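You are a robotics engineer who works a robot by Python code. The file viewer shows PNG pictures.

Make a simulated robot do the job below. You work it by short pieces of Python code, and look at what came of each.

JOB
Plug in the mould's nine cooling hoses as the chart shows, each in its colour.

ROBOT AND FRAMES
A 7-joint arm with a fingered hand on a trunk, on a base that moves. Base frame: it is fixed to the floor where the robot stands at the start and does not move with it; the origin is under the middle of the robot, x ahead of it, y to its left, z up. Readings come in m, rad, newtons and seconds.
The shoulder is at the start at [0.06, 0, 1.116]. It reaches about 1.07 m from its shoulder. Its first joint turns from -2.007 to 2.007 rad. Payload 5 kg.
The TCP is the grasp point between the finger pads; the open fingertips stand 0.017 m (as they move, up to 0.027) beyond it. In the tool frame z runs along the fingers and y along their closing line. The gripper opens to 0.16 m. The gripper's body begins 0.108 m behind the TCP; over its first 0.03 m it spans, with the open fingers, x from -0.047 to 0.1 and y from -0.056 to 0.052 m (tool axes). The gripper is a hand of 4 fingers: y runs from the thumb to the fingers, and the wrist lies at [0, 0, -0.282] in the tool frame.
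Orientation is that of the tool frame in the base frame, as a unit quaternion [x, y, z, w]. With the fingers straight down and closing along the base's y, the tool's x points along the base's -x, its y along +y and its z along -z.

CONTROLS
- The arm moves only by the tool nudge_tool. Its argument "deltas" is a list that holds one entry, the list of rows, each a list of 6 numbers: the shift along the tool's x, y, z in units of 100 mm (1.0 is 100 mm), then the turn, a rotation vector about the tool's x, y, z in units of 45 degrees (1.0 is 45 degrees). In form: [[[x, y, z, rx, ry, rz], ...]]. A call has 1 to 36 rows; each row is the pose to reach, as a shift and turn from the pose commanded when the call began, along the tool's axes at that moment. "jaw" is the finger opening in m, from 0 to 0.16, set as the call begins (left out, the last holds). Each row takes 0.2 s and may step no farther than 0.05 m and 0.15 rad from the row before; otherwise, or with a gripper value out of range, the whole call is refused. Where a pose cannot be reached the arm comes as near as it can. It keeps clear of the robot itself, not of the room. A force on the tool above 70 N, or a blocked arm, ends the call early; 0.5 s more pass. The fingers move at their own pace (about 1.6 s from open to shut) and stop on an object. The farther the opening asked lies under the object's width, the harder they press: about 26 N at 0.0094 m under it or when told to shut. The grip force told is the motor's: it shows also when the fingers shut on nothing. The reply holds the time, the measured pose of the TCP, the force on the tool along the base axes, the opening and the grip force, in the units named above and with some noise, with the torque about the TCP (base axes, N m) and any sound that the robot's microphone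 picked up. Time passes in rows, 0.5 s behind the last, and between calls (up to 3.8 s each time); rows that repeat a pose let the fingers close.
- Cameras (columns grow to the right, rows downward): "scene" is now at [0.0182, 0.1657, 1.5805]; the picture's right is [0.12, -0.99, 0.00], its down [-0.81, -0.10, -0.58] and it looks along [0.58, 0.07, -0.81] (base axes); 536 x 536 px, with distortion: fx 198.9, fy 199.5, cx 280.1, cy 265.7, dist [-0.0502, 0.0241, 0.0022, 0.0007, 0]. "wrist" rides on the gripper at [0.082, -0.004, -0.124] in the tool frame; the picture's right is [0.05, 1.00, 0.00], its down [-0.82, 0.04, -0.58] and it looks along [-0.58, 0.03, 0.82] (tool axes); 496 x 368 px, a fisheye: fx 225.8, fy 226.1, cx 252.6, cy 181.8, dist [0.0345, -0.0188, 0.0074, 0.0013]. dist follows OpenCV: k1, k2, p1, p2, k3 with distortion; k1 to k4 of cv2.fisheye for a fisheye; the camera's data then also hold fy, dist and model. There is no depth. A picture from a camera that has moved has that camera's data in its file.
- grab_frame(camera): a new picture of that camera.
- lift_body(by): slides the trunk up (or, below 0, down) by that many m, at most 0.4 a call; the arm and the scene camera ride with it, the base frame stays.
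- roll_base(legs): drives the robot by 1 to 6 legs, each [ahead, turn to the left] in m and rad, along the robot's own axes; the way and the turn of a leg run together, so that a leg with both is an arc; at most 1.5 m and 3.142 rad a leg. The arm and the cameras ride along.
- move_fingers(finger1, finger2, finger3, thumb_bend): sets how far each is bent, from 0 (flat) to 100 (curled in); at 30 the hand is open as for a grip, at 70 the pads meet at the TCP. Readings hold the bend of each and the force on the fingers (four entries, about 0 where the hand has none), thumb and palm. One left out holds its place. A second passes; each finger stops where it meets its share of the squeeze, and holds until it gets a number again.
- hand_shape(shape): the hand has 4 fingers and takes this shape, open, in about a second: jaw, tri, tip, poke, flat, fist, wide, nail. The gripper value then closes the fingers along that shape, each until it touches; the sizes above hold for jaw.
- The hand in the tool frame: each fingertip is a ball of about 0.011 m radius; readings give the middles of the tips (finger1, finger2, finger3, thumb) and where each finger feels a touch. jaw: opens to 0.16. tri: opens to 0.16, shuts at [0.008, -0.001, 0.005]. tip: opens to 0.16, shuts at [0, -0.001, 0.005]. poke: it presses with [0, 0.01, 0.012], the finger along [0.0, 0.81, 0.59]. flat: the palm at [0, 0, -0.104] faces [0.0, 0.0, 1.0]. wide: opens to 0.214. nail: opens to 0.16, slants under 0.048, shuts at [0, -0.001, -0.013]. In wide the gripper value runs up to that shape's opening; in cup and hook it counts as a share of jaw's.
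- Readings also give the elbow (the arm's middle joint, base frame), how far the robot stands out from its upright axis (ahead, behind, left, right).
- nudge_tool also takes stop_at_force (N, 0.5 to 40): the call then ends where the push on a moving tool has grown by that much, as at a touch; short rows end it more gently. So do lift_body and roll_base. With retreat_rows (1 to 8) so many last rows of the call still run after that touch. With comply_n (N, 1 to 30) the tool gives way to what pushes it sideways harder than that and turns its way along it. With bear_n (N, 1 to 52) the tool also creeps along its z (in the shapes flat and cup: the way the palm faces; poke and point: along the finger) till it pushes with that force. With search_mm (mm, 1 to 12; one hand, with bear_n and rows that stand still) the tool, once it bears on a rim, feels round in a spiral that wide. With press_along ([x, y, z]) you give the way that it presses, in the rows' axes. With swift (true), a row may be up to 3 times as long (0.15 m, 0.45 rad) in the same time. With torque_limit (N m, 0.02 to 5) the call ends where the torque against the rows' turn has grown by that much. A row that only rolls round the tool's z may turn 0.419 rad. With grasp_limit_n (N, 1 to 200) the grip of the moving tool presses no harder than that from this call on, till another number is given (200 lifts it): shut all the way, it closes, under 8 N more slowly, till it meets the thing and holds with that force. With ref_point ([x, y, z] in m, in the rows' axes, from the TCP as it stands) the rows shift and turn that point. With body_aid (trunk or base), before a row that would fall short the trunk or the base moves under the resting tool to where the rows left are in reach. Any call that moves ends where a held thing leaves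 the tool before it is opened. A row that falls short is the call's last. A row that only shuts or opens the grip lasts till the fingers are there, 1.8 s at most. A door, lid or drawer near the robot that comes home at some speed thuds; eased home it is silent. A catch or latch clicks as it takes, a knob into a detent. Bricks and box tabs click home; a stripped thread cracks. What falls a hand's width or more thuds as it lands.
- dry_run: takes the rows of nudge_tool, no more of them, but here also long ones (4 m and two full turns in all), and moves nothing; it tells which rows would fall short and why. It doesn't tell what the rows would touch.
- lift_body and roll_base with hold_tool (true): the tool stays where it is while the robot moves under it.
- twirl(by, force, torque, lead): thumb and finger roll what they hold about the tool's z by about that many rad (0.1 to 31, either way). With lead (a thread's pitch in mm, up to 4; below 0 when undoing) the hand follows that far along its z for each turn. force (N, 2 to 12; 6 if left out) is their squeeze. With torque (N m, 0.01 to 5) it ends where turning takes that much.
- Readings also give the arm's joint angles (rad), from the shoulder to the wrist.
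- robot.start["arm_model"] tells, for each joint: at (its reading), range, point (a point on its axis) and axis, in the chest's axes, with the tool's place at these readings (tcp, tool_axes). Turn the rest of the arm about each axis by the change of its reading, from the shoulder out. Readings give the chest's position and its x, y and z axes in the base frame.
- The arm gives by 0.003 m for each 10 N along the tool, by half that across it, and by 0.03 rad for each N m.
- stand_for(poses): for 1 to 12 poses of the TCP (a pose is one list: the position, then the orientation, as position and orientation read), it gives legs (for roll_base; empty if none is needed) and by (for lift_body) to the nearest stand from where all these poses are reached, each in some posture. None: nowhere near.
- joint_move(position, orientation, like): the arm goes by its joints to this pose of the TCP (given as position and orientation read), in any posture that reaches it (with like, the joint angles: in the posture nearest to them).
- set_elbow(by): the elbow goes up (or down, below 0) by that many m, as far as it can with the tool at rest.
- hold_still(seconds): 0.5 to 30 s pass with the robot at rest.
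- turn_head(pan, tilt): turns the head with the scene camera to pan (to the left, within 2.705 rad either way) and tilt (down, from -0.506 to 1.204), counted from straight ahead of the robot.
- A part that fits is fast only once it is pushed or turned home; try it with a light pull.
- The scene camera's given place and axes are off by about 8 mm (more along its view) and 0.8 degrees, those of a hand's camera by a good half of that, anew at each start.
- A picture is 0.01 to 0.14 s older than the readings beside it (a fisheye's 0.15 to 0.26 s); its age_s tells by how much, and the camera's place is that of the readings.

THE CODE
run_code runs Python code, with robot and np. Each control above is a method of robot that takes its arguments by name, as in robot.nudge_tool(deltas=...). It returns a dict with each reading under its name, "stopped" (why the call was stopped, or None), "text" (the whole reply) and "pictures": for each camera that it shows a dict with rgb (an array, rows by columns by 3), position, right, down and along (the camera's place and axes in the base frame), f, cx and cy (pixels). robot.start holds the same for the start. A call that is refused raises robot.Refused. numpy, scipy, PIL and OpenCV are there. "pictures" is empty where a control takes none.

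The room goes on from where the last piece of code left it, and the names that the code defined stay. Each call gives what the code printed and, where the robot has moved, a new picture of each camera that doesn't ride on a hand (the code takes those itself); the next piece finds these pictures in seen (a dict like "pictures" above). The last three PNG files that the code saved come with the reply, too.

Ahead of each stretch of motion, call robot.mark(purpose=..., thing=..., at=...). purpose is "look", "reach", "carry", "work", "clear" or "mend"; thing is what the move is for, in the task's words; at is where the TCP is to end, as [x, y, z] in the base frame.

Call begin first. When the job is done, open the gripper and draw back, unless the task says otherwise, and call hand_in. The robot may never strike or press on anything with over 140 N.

Request:
begin()

```text
The code runs in /workdir/runs/start0.
time: 0.0
position: [0.4572, -0.297, 1.3442]
orientation: [0.0, 1.0, 0.0, 0.0]
force: [0.0, -0.7, 0.6]
wrist_torque: [0.0, 0.01, -0.01]
finger_gap: 0.1598
grasp_force: 0.0
shape: jaw
bend: [30.0, 30.0, 30.0, 30.0]
finger forces: [0.0, 0.0, 0.0, 0.0, 0.1, 0.0]
fingertips: [[0.0297, 0.0903, 0.0065], [-0.0007, 0.09, 0.0074], [-0.0301, 0.0898, 0.0066], [-0.0009, -0.0915, 0.0042]]
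joint angles: [0.916, 0.243, 0.377, 1.07, -0.956, 2.335, -3.011]
elbow: [0.1502, -0.092, 1.4824]
trunk travel left (down, up): [-0.725, 0.265]
robot x, y, heading: [0.0014, 0.0005, -0.001]
stands out: [0.513, 0.302, 0.345, 0.405]
chest position: [-0.0003, -0.0004, 1.1166]
chest axes: [[1.0, 0.0, 0.0], [0.0, 1.0, 0.0], [0.0, 0.0, 1.0]]
head pan, tilt: [0.117, 0.953]
at 0 s; pictures: scene
```

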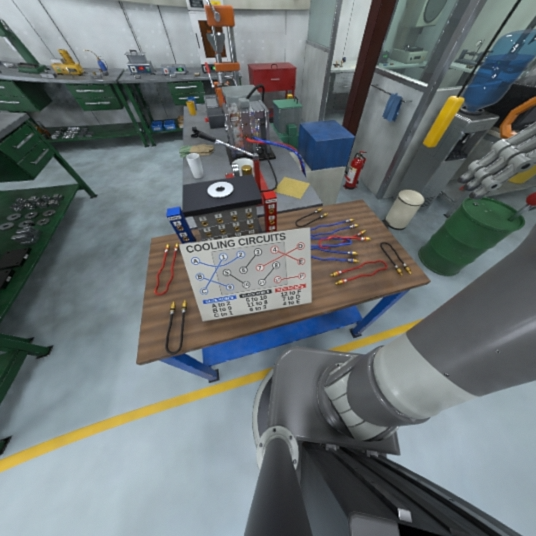

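```python
import numpy as np, cv2, os
from PIL import Image
print(robot.start.keys())
print(robot.start['text'])
print(robot.start['arm_model'])
p=robot.start['pictures']['scene']
print({k:v for k,v in p.items() if k!='rgb'})
im=Image.fromarray(p['rgb'])
im.crop((130,150,440,390)).resize((1550,1200),Image.LANCZOS).save('a.png')
w=robot.grab_frame(camera='wrist')
print(w.keys())
pw=w['pictures']['wrist']
print({k:v for k,v in pw.items() if k!='rgb'})
Image.fromarray(pw['rgb']).resize((992,736),Image.LANCZOS).save('w.png')
```

```text
dict_keys(['stopped', 'text', 'time', 'position', 'orientation', 'force', 'wrist_torque', 'finger_gap', 'grasp_force', 'shape', 'bend', 'finger forces', 'fingertips', 'joint angles', 'elbow', 'trunk travel left (down, up)', 'robot x, y, heading', 'stands out', 'chest position', 'chest axes', 'head pan, tilt', 'pictures', 'arm_model'])
time: 0.0
position: [0.4572, -0.297, 1.3442]
orientation: [0.0, 1.0, 0.0, 0.0]
force: [0.0, -0.7, 0.6]
wrist_torque: [0.0, 0.01, -0.01]
finger_gap: 0.1598
grasp_force: 0.0
shape: jaw
bend: [30.0, 30.0, 30.0, 30.0]
finger forces: [0.0, 0.0, 0.0, 0.0, 0.1, 0.0]
fingertips: [[0.0297, 0.0903, 0.0065], [-0.0007, 0.09, 0.0074], [-0.0301, 0.0898, 0.0066], [-0.0009, -0.0915, 0.0042]]
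joint angles: [0.916, 0.243, 0.377, 1.07, -0.956, 2.335, -3.011]
elbow: [0.1502, -0.092, 1.4824]
trunk travel left (down, up): [-0.725, 0.265]
robot x, y, heading: [0.0014, 0.0005, -0.001]
stands out: [0.513, 0.302, 0.345, 0.405]
chest position: [-0.0003, -0.0004, 1.1166]
chest axes: [[1.0, 0.0, 0.0], [0.0, 1.0, 0.0], [0.0, 0.0, 1.0]]
head pan, tilt: [0.117, 0.953]
{'at': [0.91682, 0.24312, 0.37647, 1.07058, -0.95609, 2.3349, -3.00999], 'range': [[-1.95477, 1.95477], [-0.31416, 2.70526], [-2.56563, 2.56563], [0.03491, 2.56563], [-2.86234, 2.86234], [-2.86234, 2.86234], [-3.00197, 3.00197]], 'point': [[0.06, 0.0, -0.0999], [0.06, 0.0, 0.0001], [0.077, -0.0221, 0.1127], [0.1499, -0.0934, 0.3667], [0.2407, -0.1566, 0.4385], [0.4567, -0.2966, 0.5104], [0.4567, -0.2966, 0.4404]], 'axis': [[0.0, 0.0, -1.0], [0.7937, 0.6084, 0.0], [0.1465, -0.1911, 0.9706], [0.521, 0.849, 0.0885], [0.8081, -0.524, 0.2691], [0.8588, 0.1133, -0.4997], [0.0006, 0.0, -1.0]], 'slides': [False, False, False, False, False, False, False], 'tcp': [0.4569, -0.2966, 0.2287], 'tool_axes': [[-1.0, 0.0004, -0.0006], [0.0004, 1.0, 0.0], [0.0006, 0.0, -1.0]]}
{'position': array([0.0182, 0.1657, 1.5805]), 'right': array([ 0.117 , -0.9931,  0.    ]), 'down': array([-0.8093, -0.0953, -0.5797]), 'along': array([ 0.5757,  0.0678, -0.8149]), 'f': 198.9, 'cx': 280.1, 'cy': 265.7, 'fy': 199.5, 'dist': array([-0.0502,  0.0241,  0.0022,  0.0007,  0.    ]), 'model': 'radial', 'age_s': 0.027}
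dict_keys(['stopped', 'text', 'taken', 'pictures'])
{'position': array([ 0.374 , -0.3013,  1.4695]), 'right': array([-5.160e-02,  9.987e-01, -3.000e-04]), 'down': array([0.815 , 0.0424, 0.5779]), 'along': array([ 0.5771,  0.0297, -0.8161]), 'f': 225.8, 'cx': 252.6, 'cy': 181.8, 'fy': 226.1, 'dist': array([ 0.0345, -0.0188,  0.0074,  0.0013]), 'model': 'fisheye', 'age_s': 0.228}
at 0 s; pictures: a.png, w.png
```

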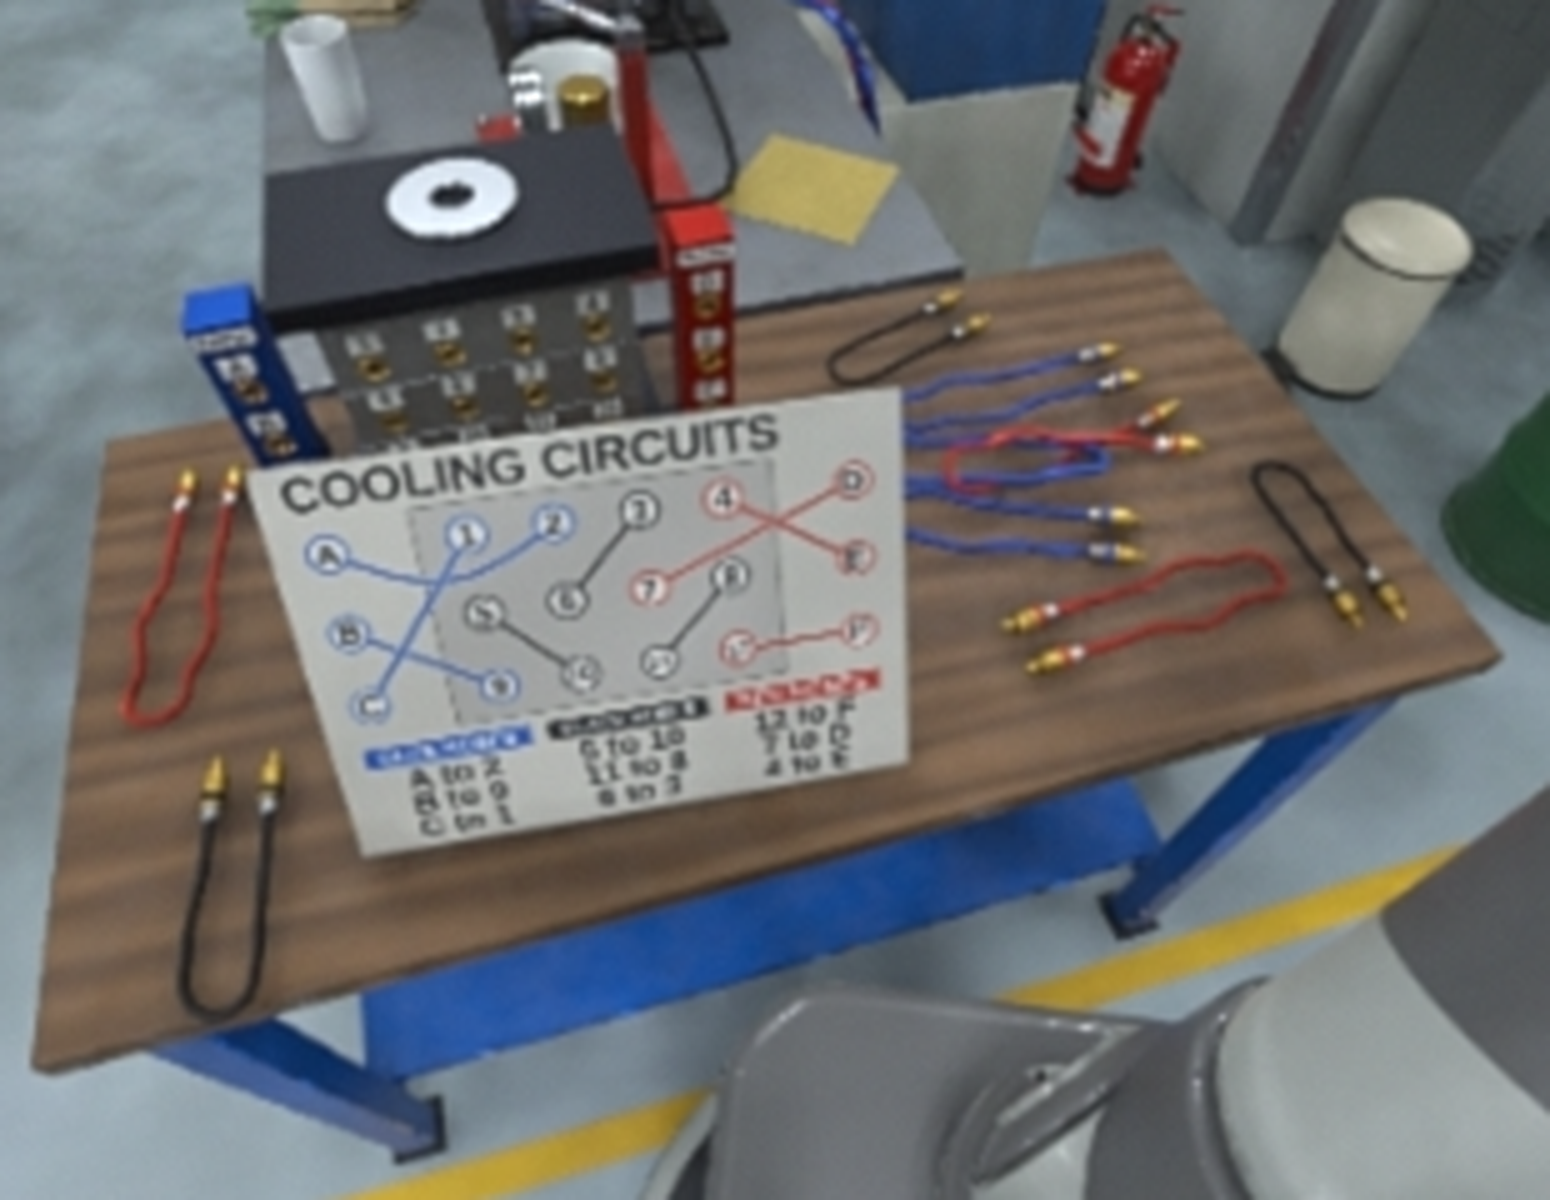

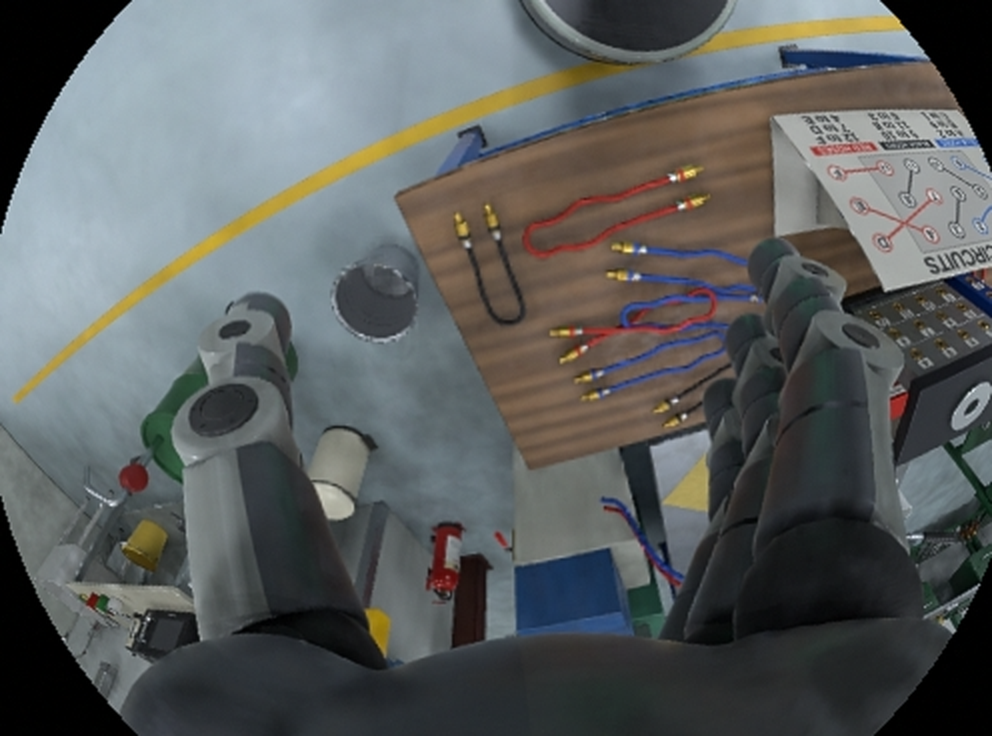

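```python
from scipy.spatial.transform import Rotation as Rot
np.set_printoptions(precision=4,suppress=True,linewidth=160)
def K_(p): return np.array([[p['f'],0,p['cx']],[0,p.get('fy',p['f']),p['cy']],[0,0,1.]])
def Rc(p): return np.stack([p['right'],p['down'],p['along']],1)
def ray(p,uv):
    uv=np.array(uv,float).reshape(-1,1,2)
    if p['model']=='fisheye':
        x=(uv[:,0,0]-p['cx'])/p['f']; y=(uv[:,0,1]-p['cy'])/p['fy']
        td=np.hypot(x,y); t=td.copy(); k=p['dist']
        for _ in range(20):
            t=td/(1+k[0]*t**2+k[1]*t**4+k[2]*t**6+k[3]*t**8)
        s=np.sin(t)/np.maximum(td,1e-9)
        d=np.stack([x*s,y*s,np.cos(t)],1)
    else:
        n=cv2.undistortPointsIter(uv,K_(p),np.array(p['dist']),None,None,(cv2.TERM_CRITERIA_COUNT,50,1e-9))[:,0]
        d=np.c_[n,np.ones(len(n))]
    d=d@Rc(p).T
    d/=np.linalg.norm(d,axis=1,keepdims=True)
    return d[0] if len(d)==1 else d
def proj(p,X):
    X=np.array(X,float); one=X.ndim==1
    c=(X.reshape(-1,3)-p['position'])@Rc(p)
    if p['model']=='fisheye':
        r=np.hypot(c[:,0],c[:,1]); t=np.arctan2(r,c[:,2]); k=p['dist']
        td=t*(1+k[0]*t**2+k[1]*t**4+k[2]*t**6+k[3]*t**8)
        uv=np.stack([p['cx']+p['f']*td*c[:,0]/np.maximum(r,1e-9),p['cy']+p['fy']*td*c[:,1]/np.maximum(r,1e-9)],1)
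    else:
        x=c[:,0]/c[:,2]; y=c[:,1]/c[:,2]; k1,k2,p1,p2,k3=p['dist']; r2=x*x+y*y
        f=1+k1*r2+k2*r2**2+k3*r2**3
        xd=x*f+2*p1*x*y+p2*(r2+2*x*x); yd=y*f+p1*(r2+2*y*y)+2*p2*x*y
        uv=np.stack([p['cx']+p['f']*xd,p['cy']+p['fy']*yd],1)
    return uv[0] if one else uv
def onz(p,uv,z):
    d=ray(p,uv); o=p['position']
    if d.ndim==1: return o+d*(z-o[2])/d[2]
    return o+d*((z-o[2])/d[:,2])[:,None]
def tri(obs):
    A=np.zeros((3,3)); b=np.zeros(3)
    for p,uv in obs:
        d=ray(p,uv); M=np.eye(3)-np.outer(d,d); A+=M; b+=M@p['position']
    X=np.linalg.solve(A,b)
    return X,[np.round(proj(p,X)-np.array(uv),1) for p,uv in obs]
def grab(cam,n=6):
    ps=[robot.grab_frame(camera=cam)['pictures'][cam] for _ in range(n)]
    p=dict(ps[-1]); p['rgb']=np.mean([q['rgb'].astype(float) for q in ps],0).round().astype(np.uint8)
    for k in ['position','right','down','along']:
        p[k]=np.mean([q[k] for q in ps],0)
    return p
from PIL import ImageDraw
def crop(p,box,s,name,marks=None,grid=10,gamma=1.0):
    rgb=p['rgb'] if isinstance(p,dict) else p
    if gamma!=1: rgb=(255*(rgb/255.)**gamma).astype(np.uint8)
    x0,y0,x1,y1=[int(b) for b in box]
    im=Image.fromarray(rgb).crop((x0,y0,x1,y1)).resize((int((x1-x0)*s),int((y1-y0)*s)),Image.BICUBIC)
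    d=ImageDraw.Draw(im)
    if grid:
        for x in range((x0//grid+1)*grid,x1,grid):
            X=(x-x0+.5)*s; d.line([(X,0),(X,8)],fill=(255,255,0)); d.text((X-8,9),str(x),fill=(255,255,0))
        for y in range((y0//grid+1)*grid,y1,grid):
            Y=(y-y0+.5)*s; d.line([(0,Y),(8,Y)],fill=(255,255,0)); d.text((10,Y-5),str(y),fill=(255,255,0))
    if marks is not None:
        for m in np.array(marks).reshape(-1,2):
            X=(m[0]-x0+.5)*s; Y=(m[1]-y0+.5)*s
            d.line([(X-5,Y),(X+5,Y)],fill=(0,255,0)); d.line([(X,Y-5),(X,Y+5)],fill=(0,255,0))
    if name: im.save(name)
    return im
S0=grab('scene',10); W0=grab('wrist',10)
crop(S0,(155,160,305,270),10,'a.png')
crop(S0,(290,190,440,310),10,'b.png')
crop(W0,(190,20,496,250),5,'c.png')
```

```text
at 0 s; pictures: a.png, b.png, c.png
```

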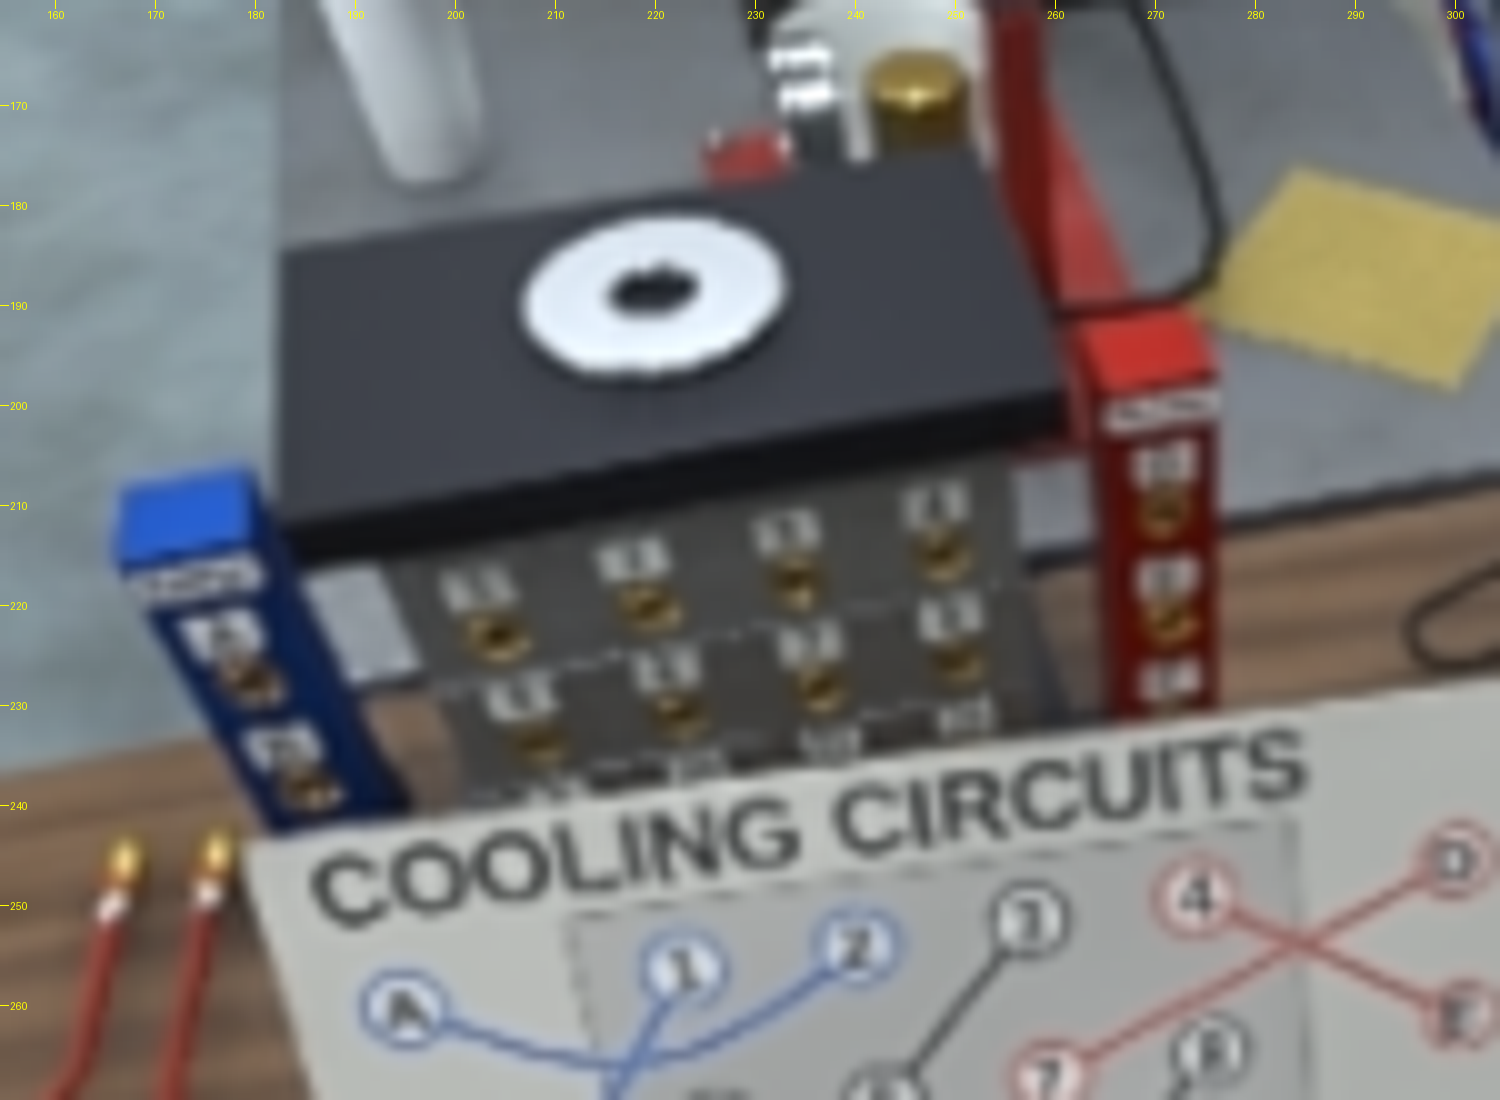

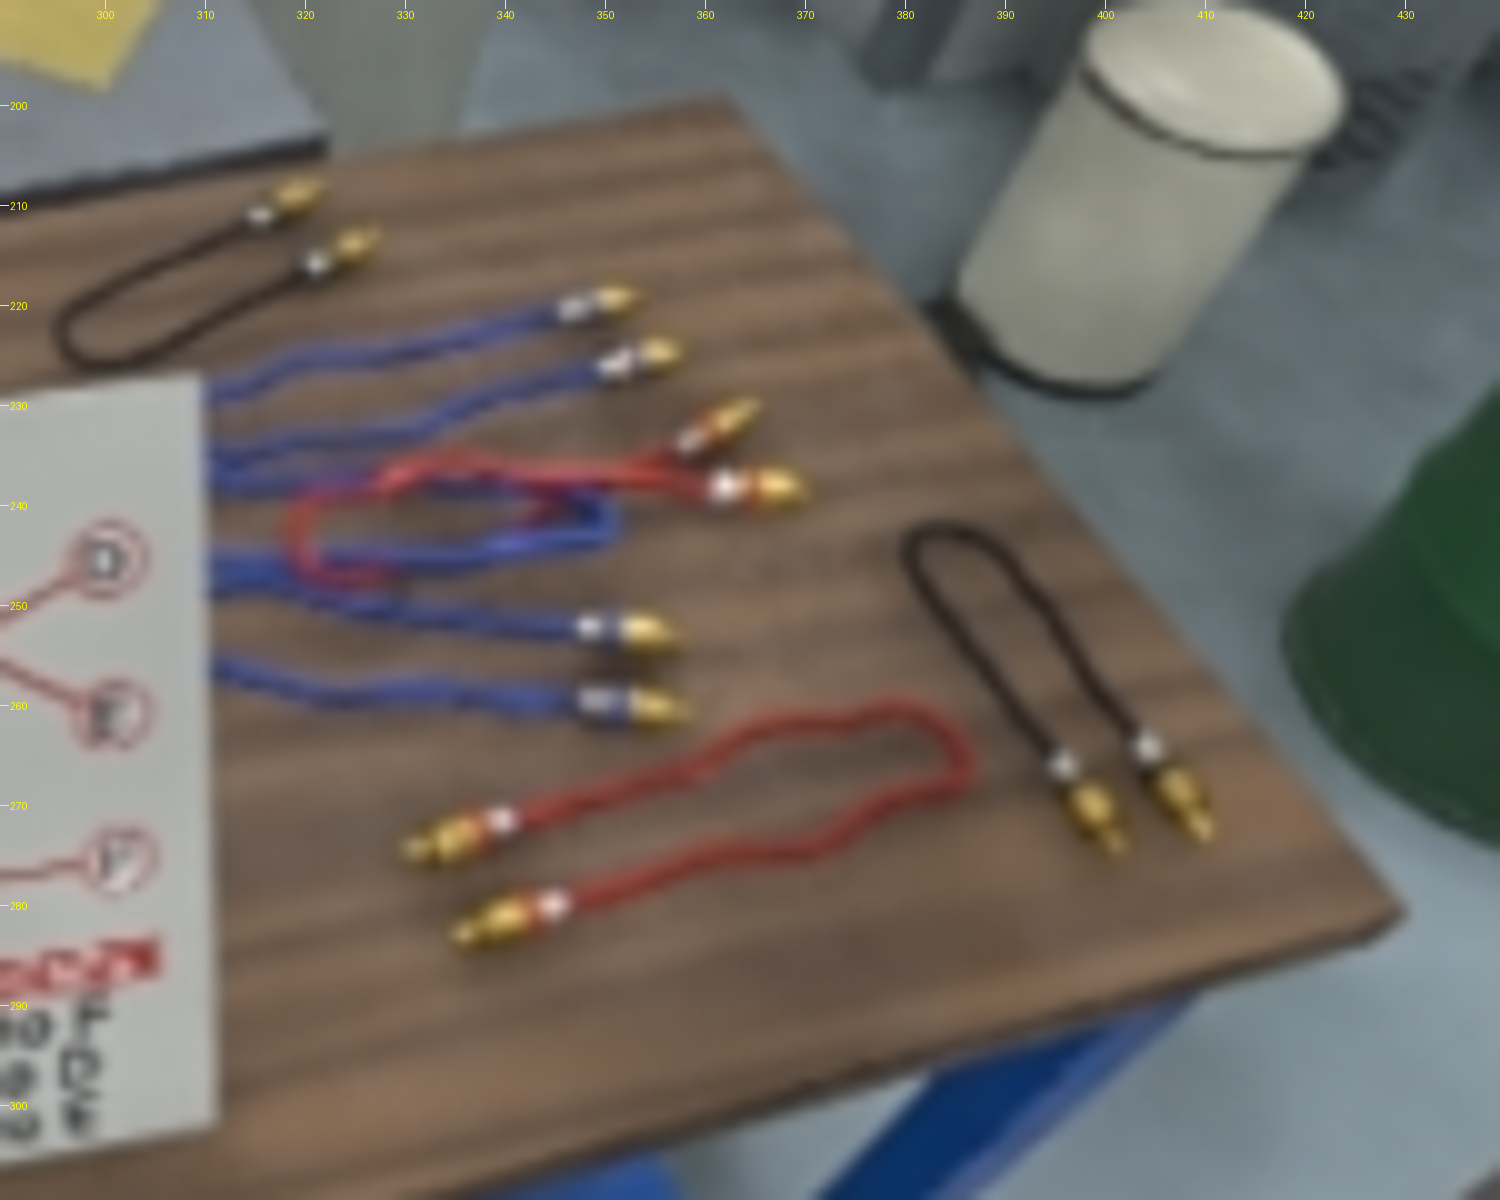

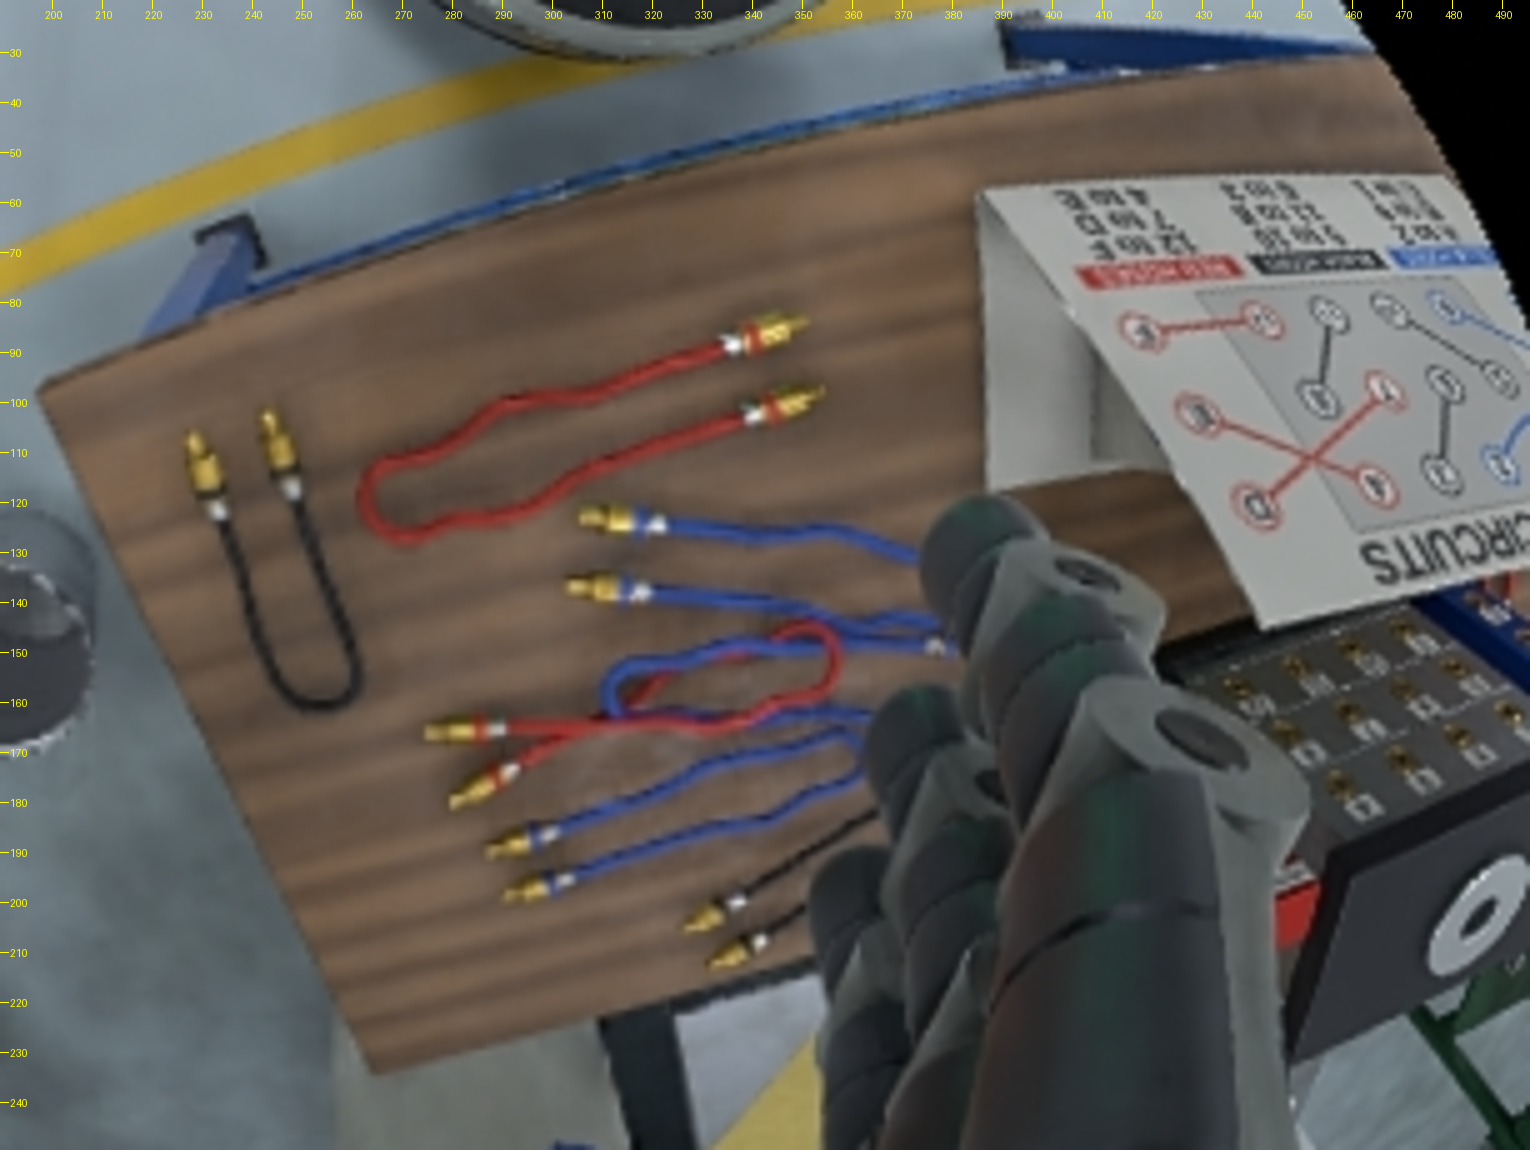

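```python
pts={'tabFR':((430,280.3),(197,98)),'tabBR':((362,198.5),(264,234.5)),
'k1a':((404.2,264.2),(233,121.7)),'k1b':((395.8,266),(247.8,117.3)),
'r1a':((344.8,280),(336,88.3)),'r1b':((339.7,271.4),(340,102.5)),
'b1a':((349,259.5),(320.8,124.3)),'b1b':((348.4,252.1),(317.5,138)),
'r2a':((361.9,238),(288.7,165.3)),'r2b':((358.3,233.4),(291.3,173.8)),
'b2a':((351,225.7),(299.2,186.3)),'b2b':((346.7,220.2),(302.3,195.5)),
'k2a':((321.1,215.7),(337,200)),'k2b':((315.4,211),(341.4,207.8)),
'chartBR':((311.3,302.2),(385.5,57.5)),'chartTR':((309.7,226.7),(442,145.5)),
'p4':((248.5,214.7),(457.5,176.7)),'p3':((234,217.6),(470,171.7)),'p2':((219.3,220.2),(481.5,167)),'p1':((204.2,223.2),(491.3,162.3)),
'p8':((249.8,225.6),(447,166)),'p7':((236.5,228.3),(459,161.3)),'ring':((219.7,188.6),(485,203)),
'topFR':((261,197.5),(457,190)),
}
P={}
for k,(a,b) in pts.items():
    X,e=tri([(S0,a),(W0,b)]); P[k]=X; print(k,X,e)
```

```text
tabFR [ 0.5424 -0.4498  0.8329] [array([1. , 0.9]), array([1.1, 1.4])]
tabBR [ 1.0999 -0.2139  0.8343] [array([0.1, 0.9]), array([0.4, 1.2])]
k1a [ 0.6084 -0.3439  0.8467] [array([0.6, 0.9]), array([0.9, 1.4])]
k1b [ 0.5927 -0.3016  0.8475] [array([0.6, 0.9]), array([0.8, 1.4])]
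r1a [ 0.4832 -0.0599  0.8552] [array([0.7, 1.2]), array([1. , 1.8])]
r1b [ 0.523  -0.04    0.8572] [array([0.7, 1.3]), array([1., 2.])]
b1a [ 0.5957 -0.0861  0.8564] [array([0.5, 1.1]), array([0.8, 1.7])]
b1b [ 0.6414 -0.0875  0.8545] [array([0.4, 1. ]), array([0.8, 1.6])]
r2a [ 0.7447 -0.1636  0.8524] [array([0.4, 0.9]), array([0.6, 1.4])]
r2b [ 0.778 -0.15   0.85 ] [array([0.3, 0.8]), array([0.6, 1.3])]
b2a [ 0.8246 -0.1156  0.8549] [array([0.3, 0.9]), array([0.6, 1.3])]
b2b [ 0.8656 -0.0967  0.854 ] [array([0.2, 0.9]), array([0.5, 1.4])]
k2a [0.88   0.0411 0.857 ] [array([0.2, 1. ]), array([0.5, 1.4])]
k2b [0.9198 0.0724 0.8544] [array([0.2, 0.9]), array([0.4, 1.2])]
chartBR [0.3656 0.0791 0.8517] [array([0.7, 1.3]), array([0.9, 1.8])]
chartTR [0.51   0.1234 1.1162] [array([0.4, 1.3]), array([0.8, 1.9])]
p4 [0.6364 0.3678 1.0338] [array([0.4, 1.7]), array([0.8, 2.1])]
p3 [0.6115 0.4225 1.0352] [array([0.5, 1.6]), array([0.7, 1.9])]
p2 [0.5869 0.4761 1.0379] [array([0.5, 1.7]), array([0.7, 1.9])]
p1 [0.5642 0.5315 1.0365] [array([0.6, 1.9]), array([0.8, 2. ])]
p8 [0.6356 0.3693 0.9726] [array([0.5, 1.8]), array([0.9, 2.2])]
p7 [0.6107 0.4222 0.9744] [array([0.6, 1.9]), array([0.9, 2.2])]
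ring [0.674  0.4804 1.1217] [array([0.5, 2.1]), array([0.8, 2.2])]
topFR [0.6492 0.3106 1.1019] [array([1. , 4.1]), array([1.9, 4.9])]
at 0 s; pictures: none, as the robot has not moved
```

```python
crop(S0,(125,225,245,375),8,'a.png')
crop(S0,(170,215,325,330),9,'b.png')
def topview(p,z,th,ur,vr,res=0.001):
    U=np.array([np.cos(th),np.sin(th),0]);V=np.array([-np.sin(th),np.cos(th),0])
    us=np.arange(ur[1],ur[0],-res); vs=np.arange(vr[1],vr[0],-res)
    G=us[:,None,None]*U+vs[None,:,None]*V+np.array([0,0,z])
    uv=proj(p,G.reshape(-1,3)).reshape(len(us),len(vs),2).astype(np.float32)
    im=Image.fromarray(cv2.remap(p['rgb'],uv[...,0],uv[...,1],cv2.INTER_CUBIC))
    d=ImageDraw.Draw(im); st=0.05 if res>0.0004 else 0.02
    for u in np.arange(np.ceil(ur[0]/st)*st,ur[1],st):
        Y=(ur[1]-u)/res; d.line([(0,Y),(10,Y)],fill=(255,255,0)); d.text((12,Y-5),'%.2f'%u,fill=(255,255,0))
    for v in np.arange(np.ceil(vr[0]/st)*st,vr[1],st):
        X=(vr[1]-v)/res; d.line([(X,0),(X,10)],fill=(255,255,0)); d.text((X-12,12),'%.2f'%v,fill=(255,255,0))
    return im
th=np.radians(23)
a=topview(S0,0.845,th,(0.25,1.0),(-0.7,0.8)); b=topview(W0,0.845,th,(0.25,1.0),(-0.7,0.8))
im=Image.new('RGB',(a.width,a.height*2)); im.paste(a,(0,0)); im.paste(b,(0,a.height)); im.save('c.png')
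```

```text
at 0 s; pictures: a.png, b.png, c.png
```

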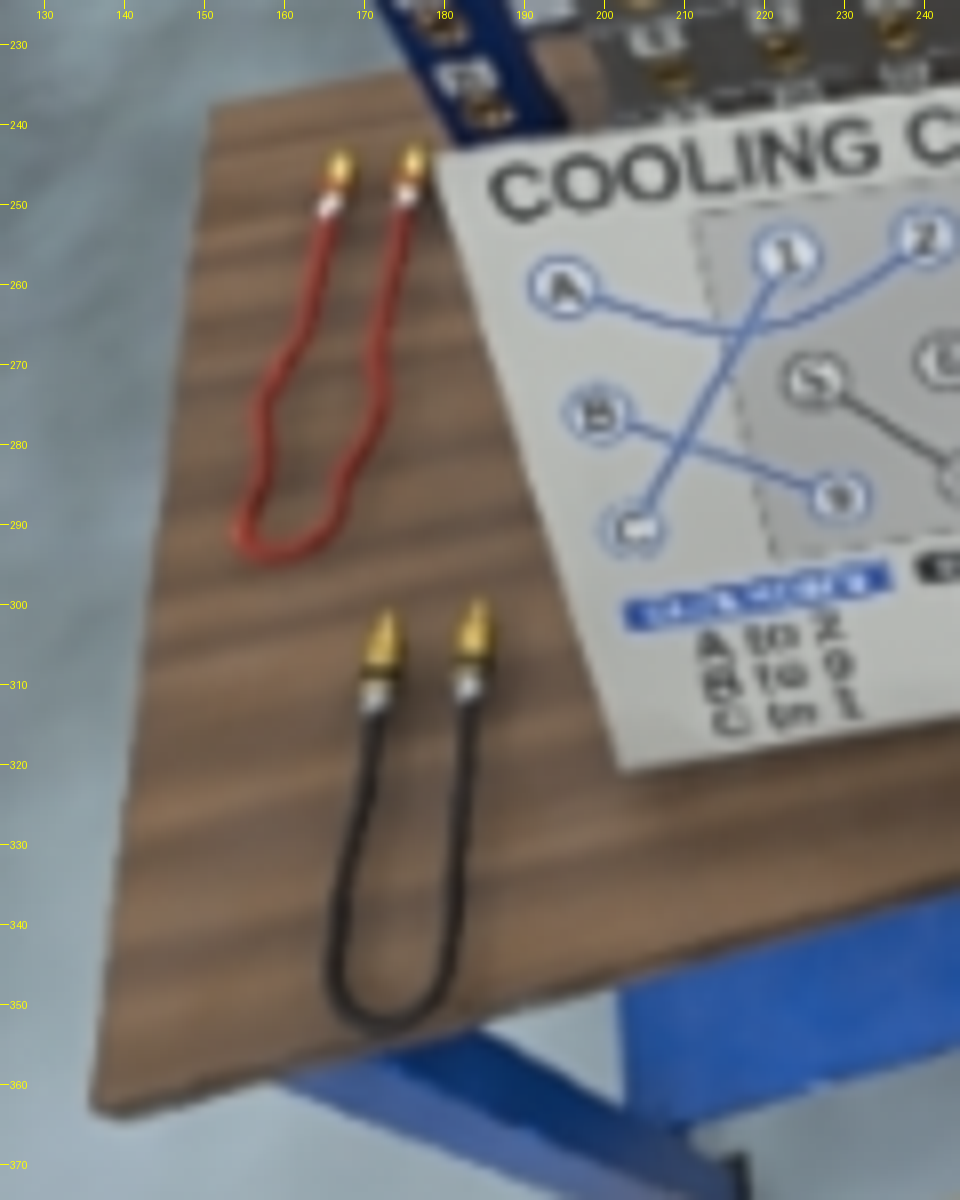

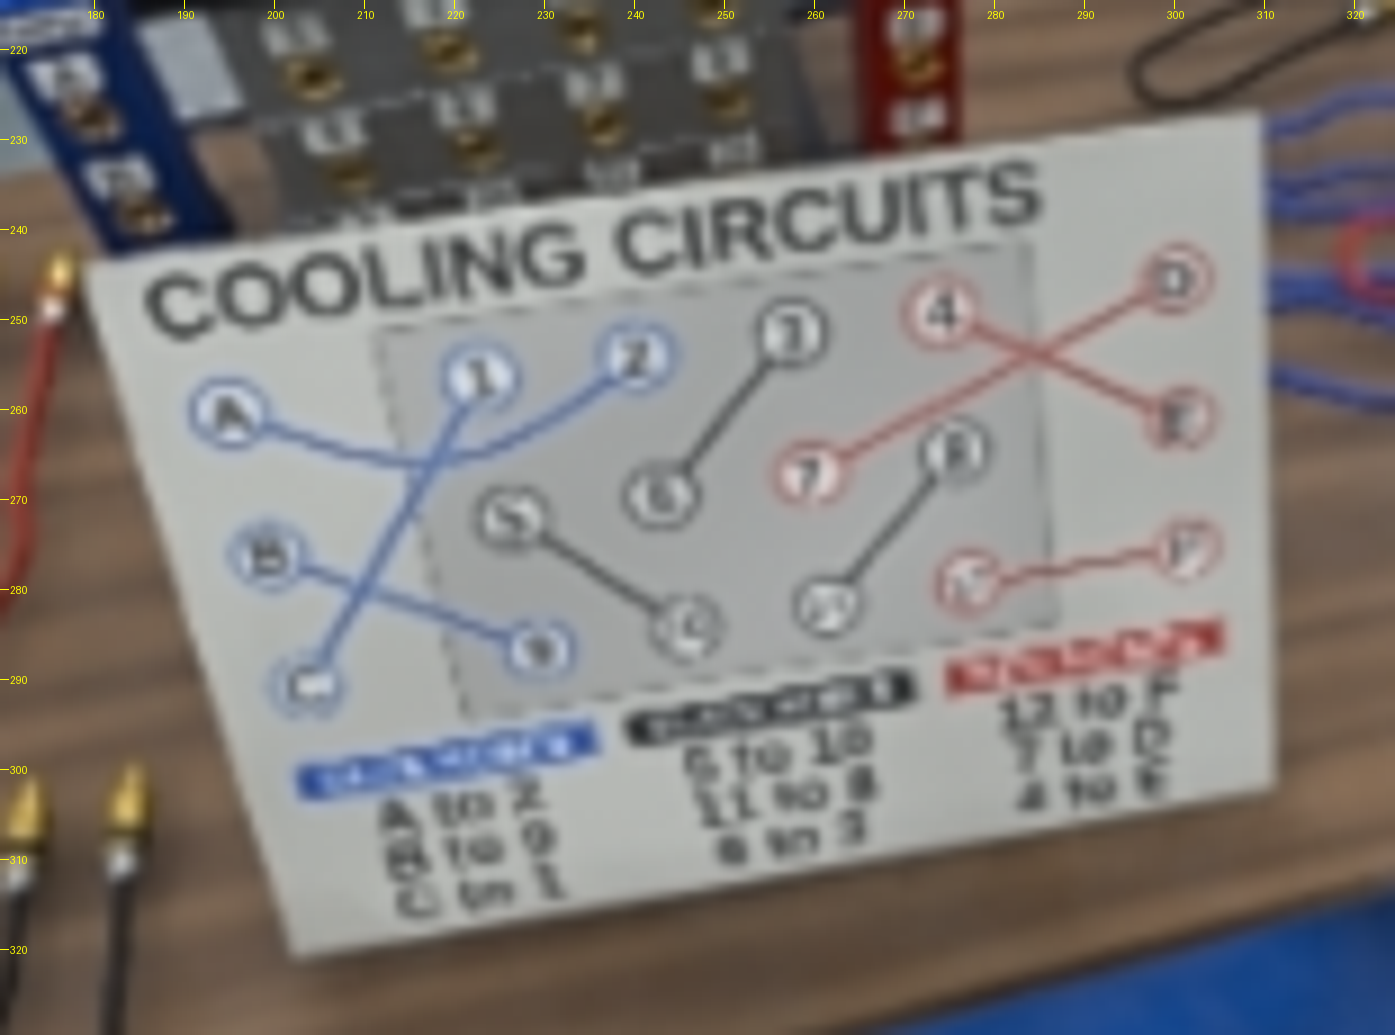

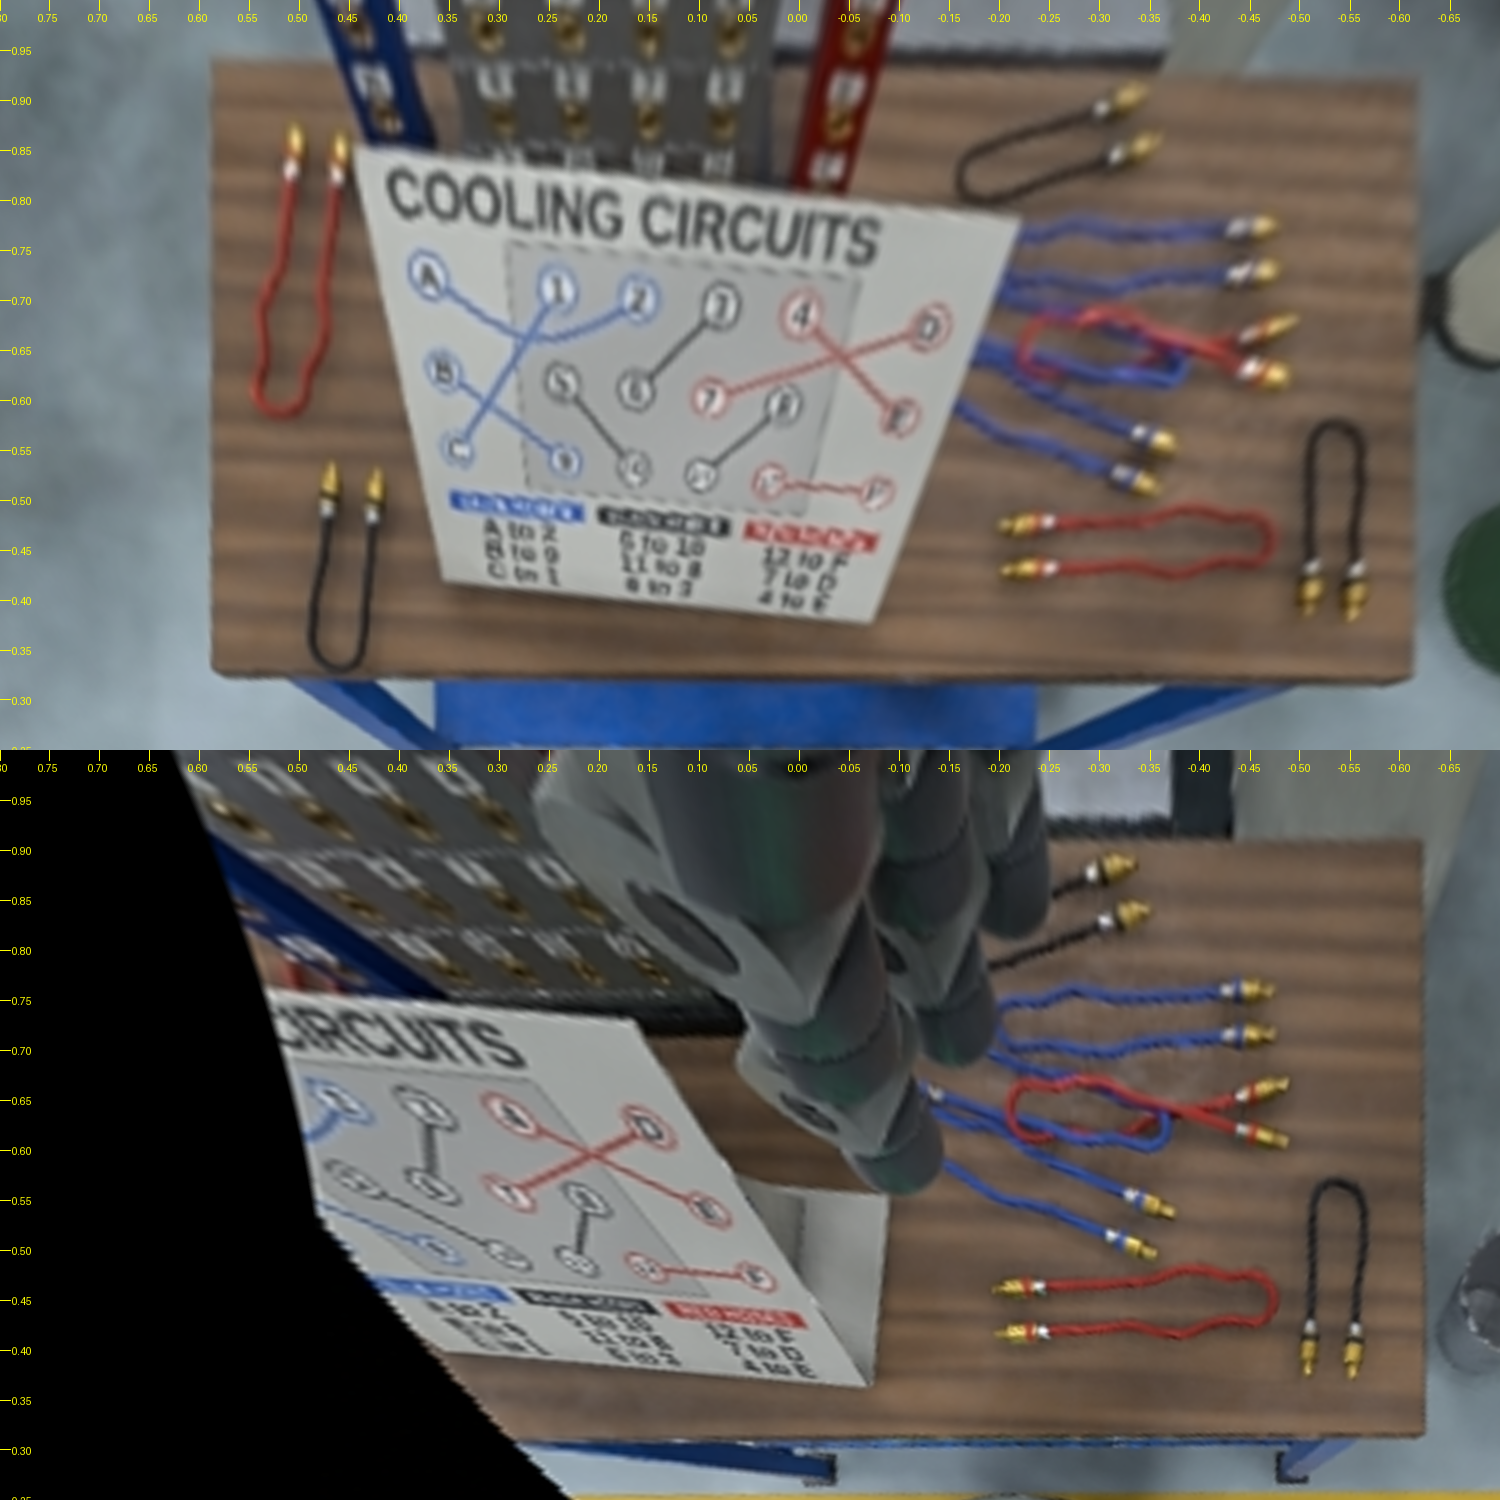

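```python
import time, pickle
LOG=[]; PICS={}
def show(r,keys=('time','position','orientation','force','wrist_torque','finger_gap','grasp_force','stopped')):
    print({k:r.get(k) for k in keys})
robot.mark(purpose='reach',thing='red hose',at=[0.4572,-0.297,1.3442])
r=robot.hand_shape(shape='tip'); print(r['text'])
W1=grab('wrist',6); PICS['W0']=W0; PICS['W1']=W1; PICS['S0']=S0
crop(W1,(0,0,496,368),3,'a.png',grid=20)
```

```text
time: 0.9
position: [0.4572, -0.297, 1.3442]
orientation: [0.0, 1.0, 0.0, 0.0]
force: [0.5, 0.3, -0.5]
wrist_torque: [-0.02, -0.01, 0.03]
finger_gap: 0.1598
grasp_force: 0.1
shape: tip
bend: [6.0, 30.0, 6.0, 25.0]
finger forces: [0.0, 0.0, 0.0, 0.0, 0.1, 0.1]
fingertips: [[0.0298, 0.1185, -0.0098], [-0.0007, 0.09, 0.0074], [-0.0292, 0.1178, -0.0085], [-0.0001, -0.0934, 0.0042]]
joint angles: [0.916, 0.243, 0.377, 1.07, -0.956, 2.335, -3.011]
elbow: [0.1502, -0.092, 1.4824]
trunk travel left (down, up): [-0.725, 0.265]
robot x, y, heading: [0.0014, 0.0005, -0.001]
stands out: [0.513, 0.302, 0.345, 0.405]
chest position: [-0.0002, -0.0005, 1.1166]
chest axes: [[1.0, 0.0, 0.0], [0.0, 1.0, 0.0001], [0.0, -0.0001, 1.0]]
head pan, tilt: [0.117, 0.953]
at 1 s; pictures: scene, a.png
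```

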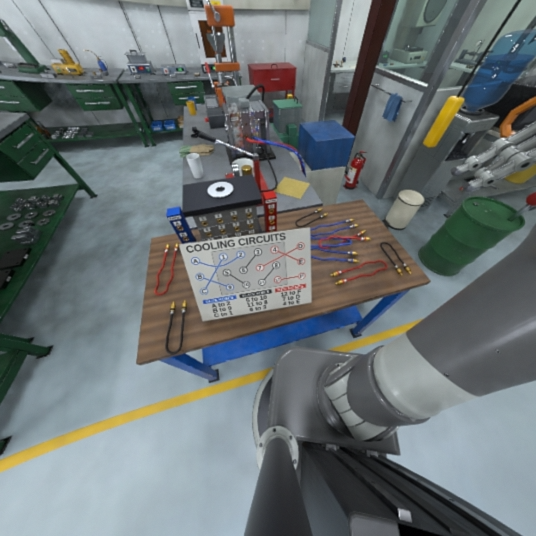

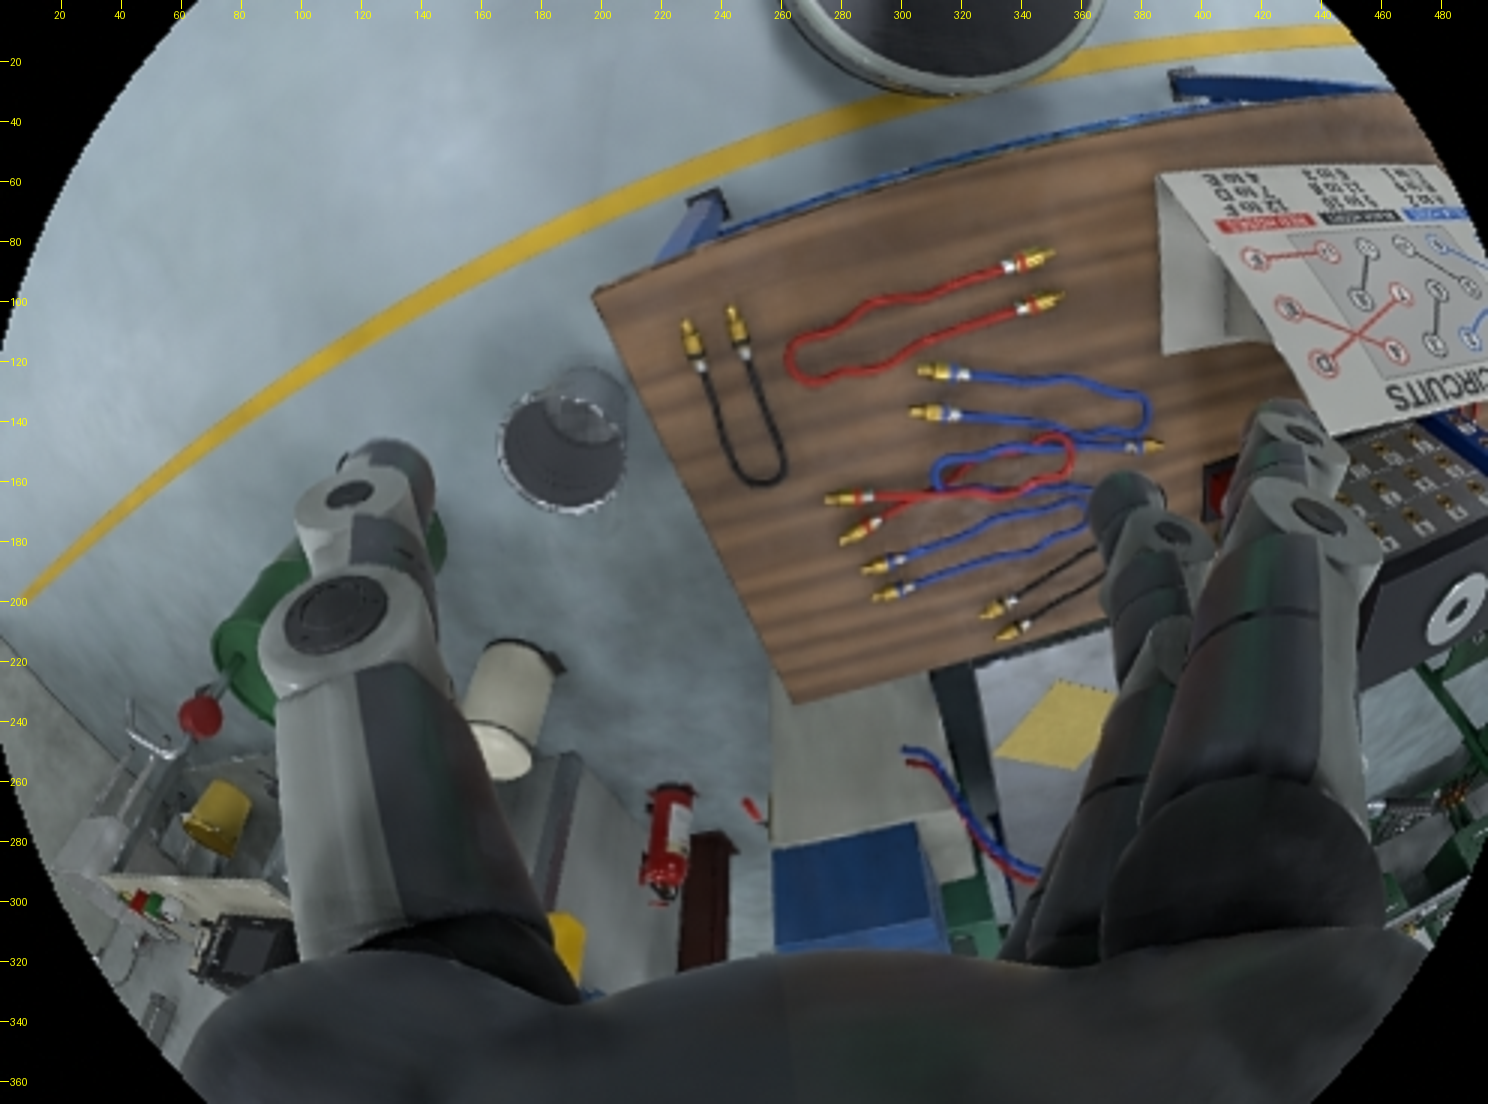

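```python
r=robot.move_fingers(finger1=100,finger2=58,finger3=100,thumb_bend=58); print(r['text'])
W2=grab('wrist',6); PICS['W2']=W2
crop(W2,(0,0,496,368),3,'a.png',grid=20)
S=grab('scene',6)
crop(S,(436,100,536,230),8,'b.png')
```

```text
time: 2.2
position: [0.4572, -0.297, 1.3442]
orientation: [0.0, 1.0, 0.0, 0.0]
force: [0.6, -0.5, -0.4]
mean force: [0.0, 0.11, -0.07]
wrist_torque: [0.0, -0.03, 0.0]
finger_gap: 0.1342
grasp_force: 0.0
shape: fingers
bend: [36.0, 48.0, 36.0, 34.0]
finger forces: [0.0, 0.0, 0.0, 0.0, 0.0, 0.0]
fingertips: [[0.0294, 0.0758, 0.0129], [0.0001, 0.0533, 0.0118], [-0.0303, 0.0754, 0.0129], [-0.0005, -0.071, 0.0102]]
joint angles: [0.916, 0.243, 0.377, 1.07, -0.956, 2.335, -3.009]
elbow: [0.1502, -0.092, 1.4824]
trunk travel left (down, up): [-0.725, 0.265]
robot x, y, heading: [0.0014, 0.0005, -0.001]
stands out: [0.513, 0.302, 0.345, 0.384]
chest position: [-0.0002, -0.0005, 1.1166]
chest axes: [[1.0, 0.0, 0.0], [0.0, 1.0, 0.0], [0.0, 0.0, 1.0]]
head pan, tilt: [0.117, 0.953]
at 2 s; pictures: scene, a.png, b.png
```

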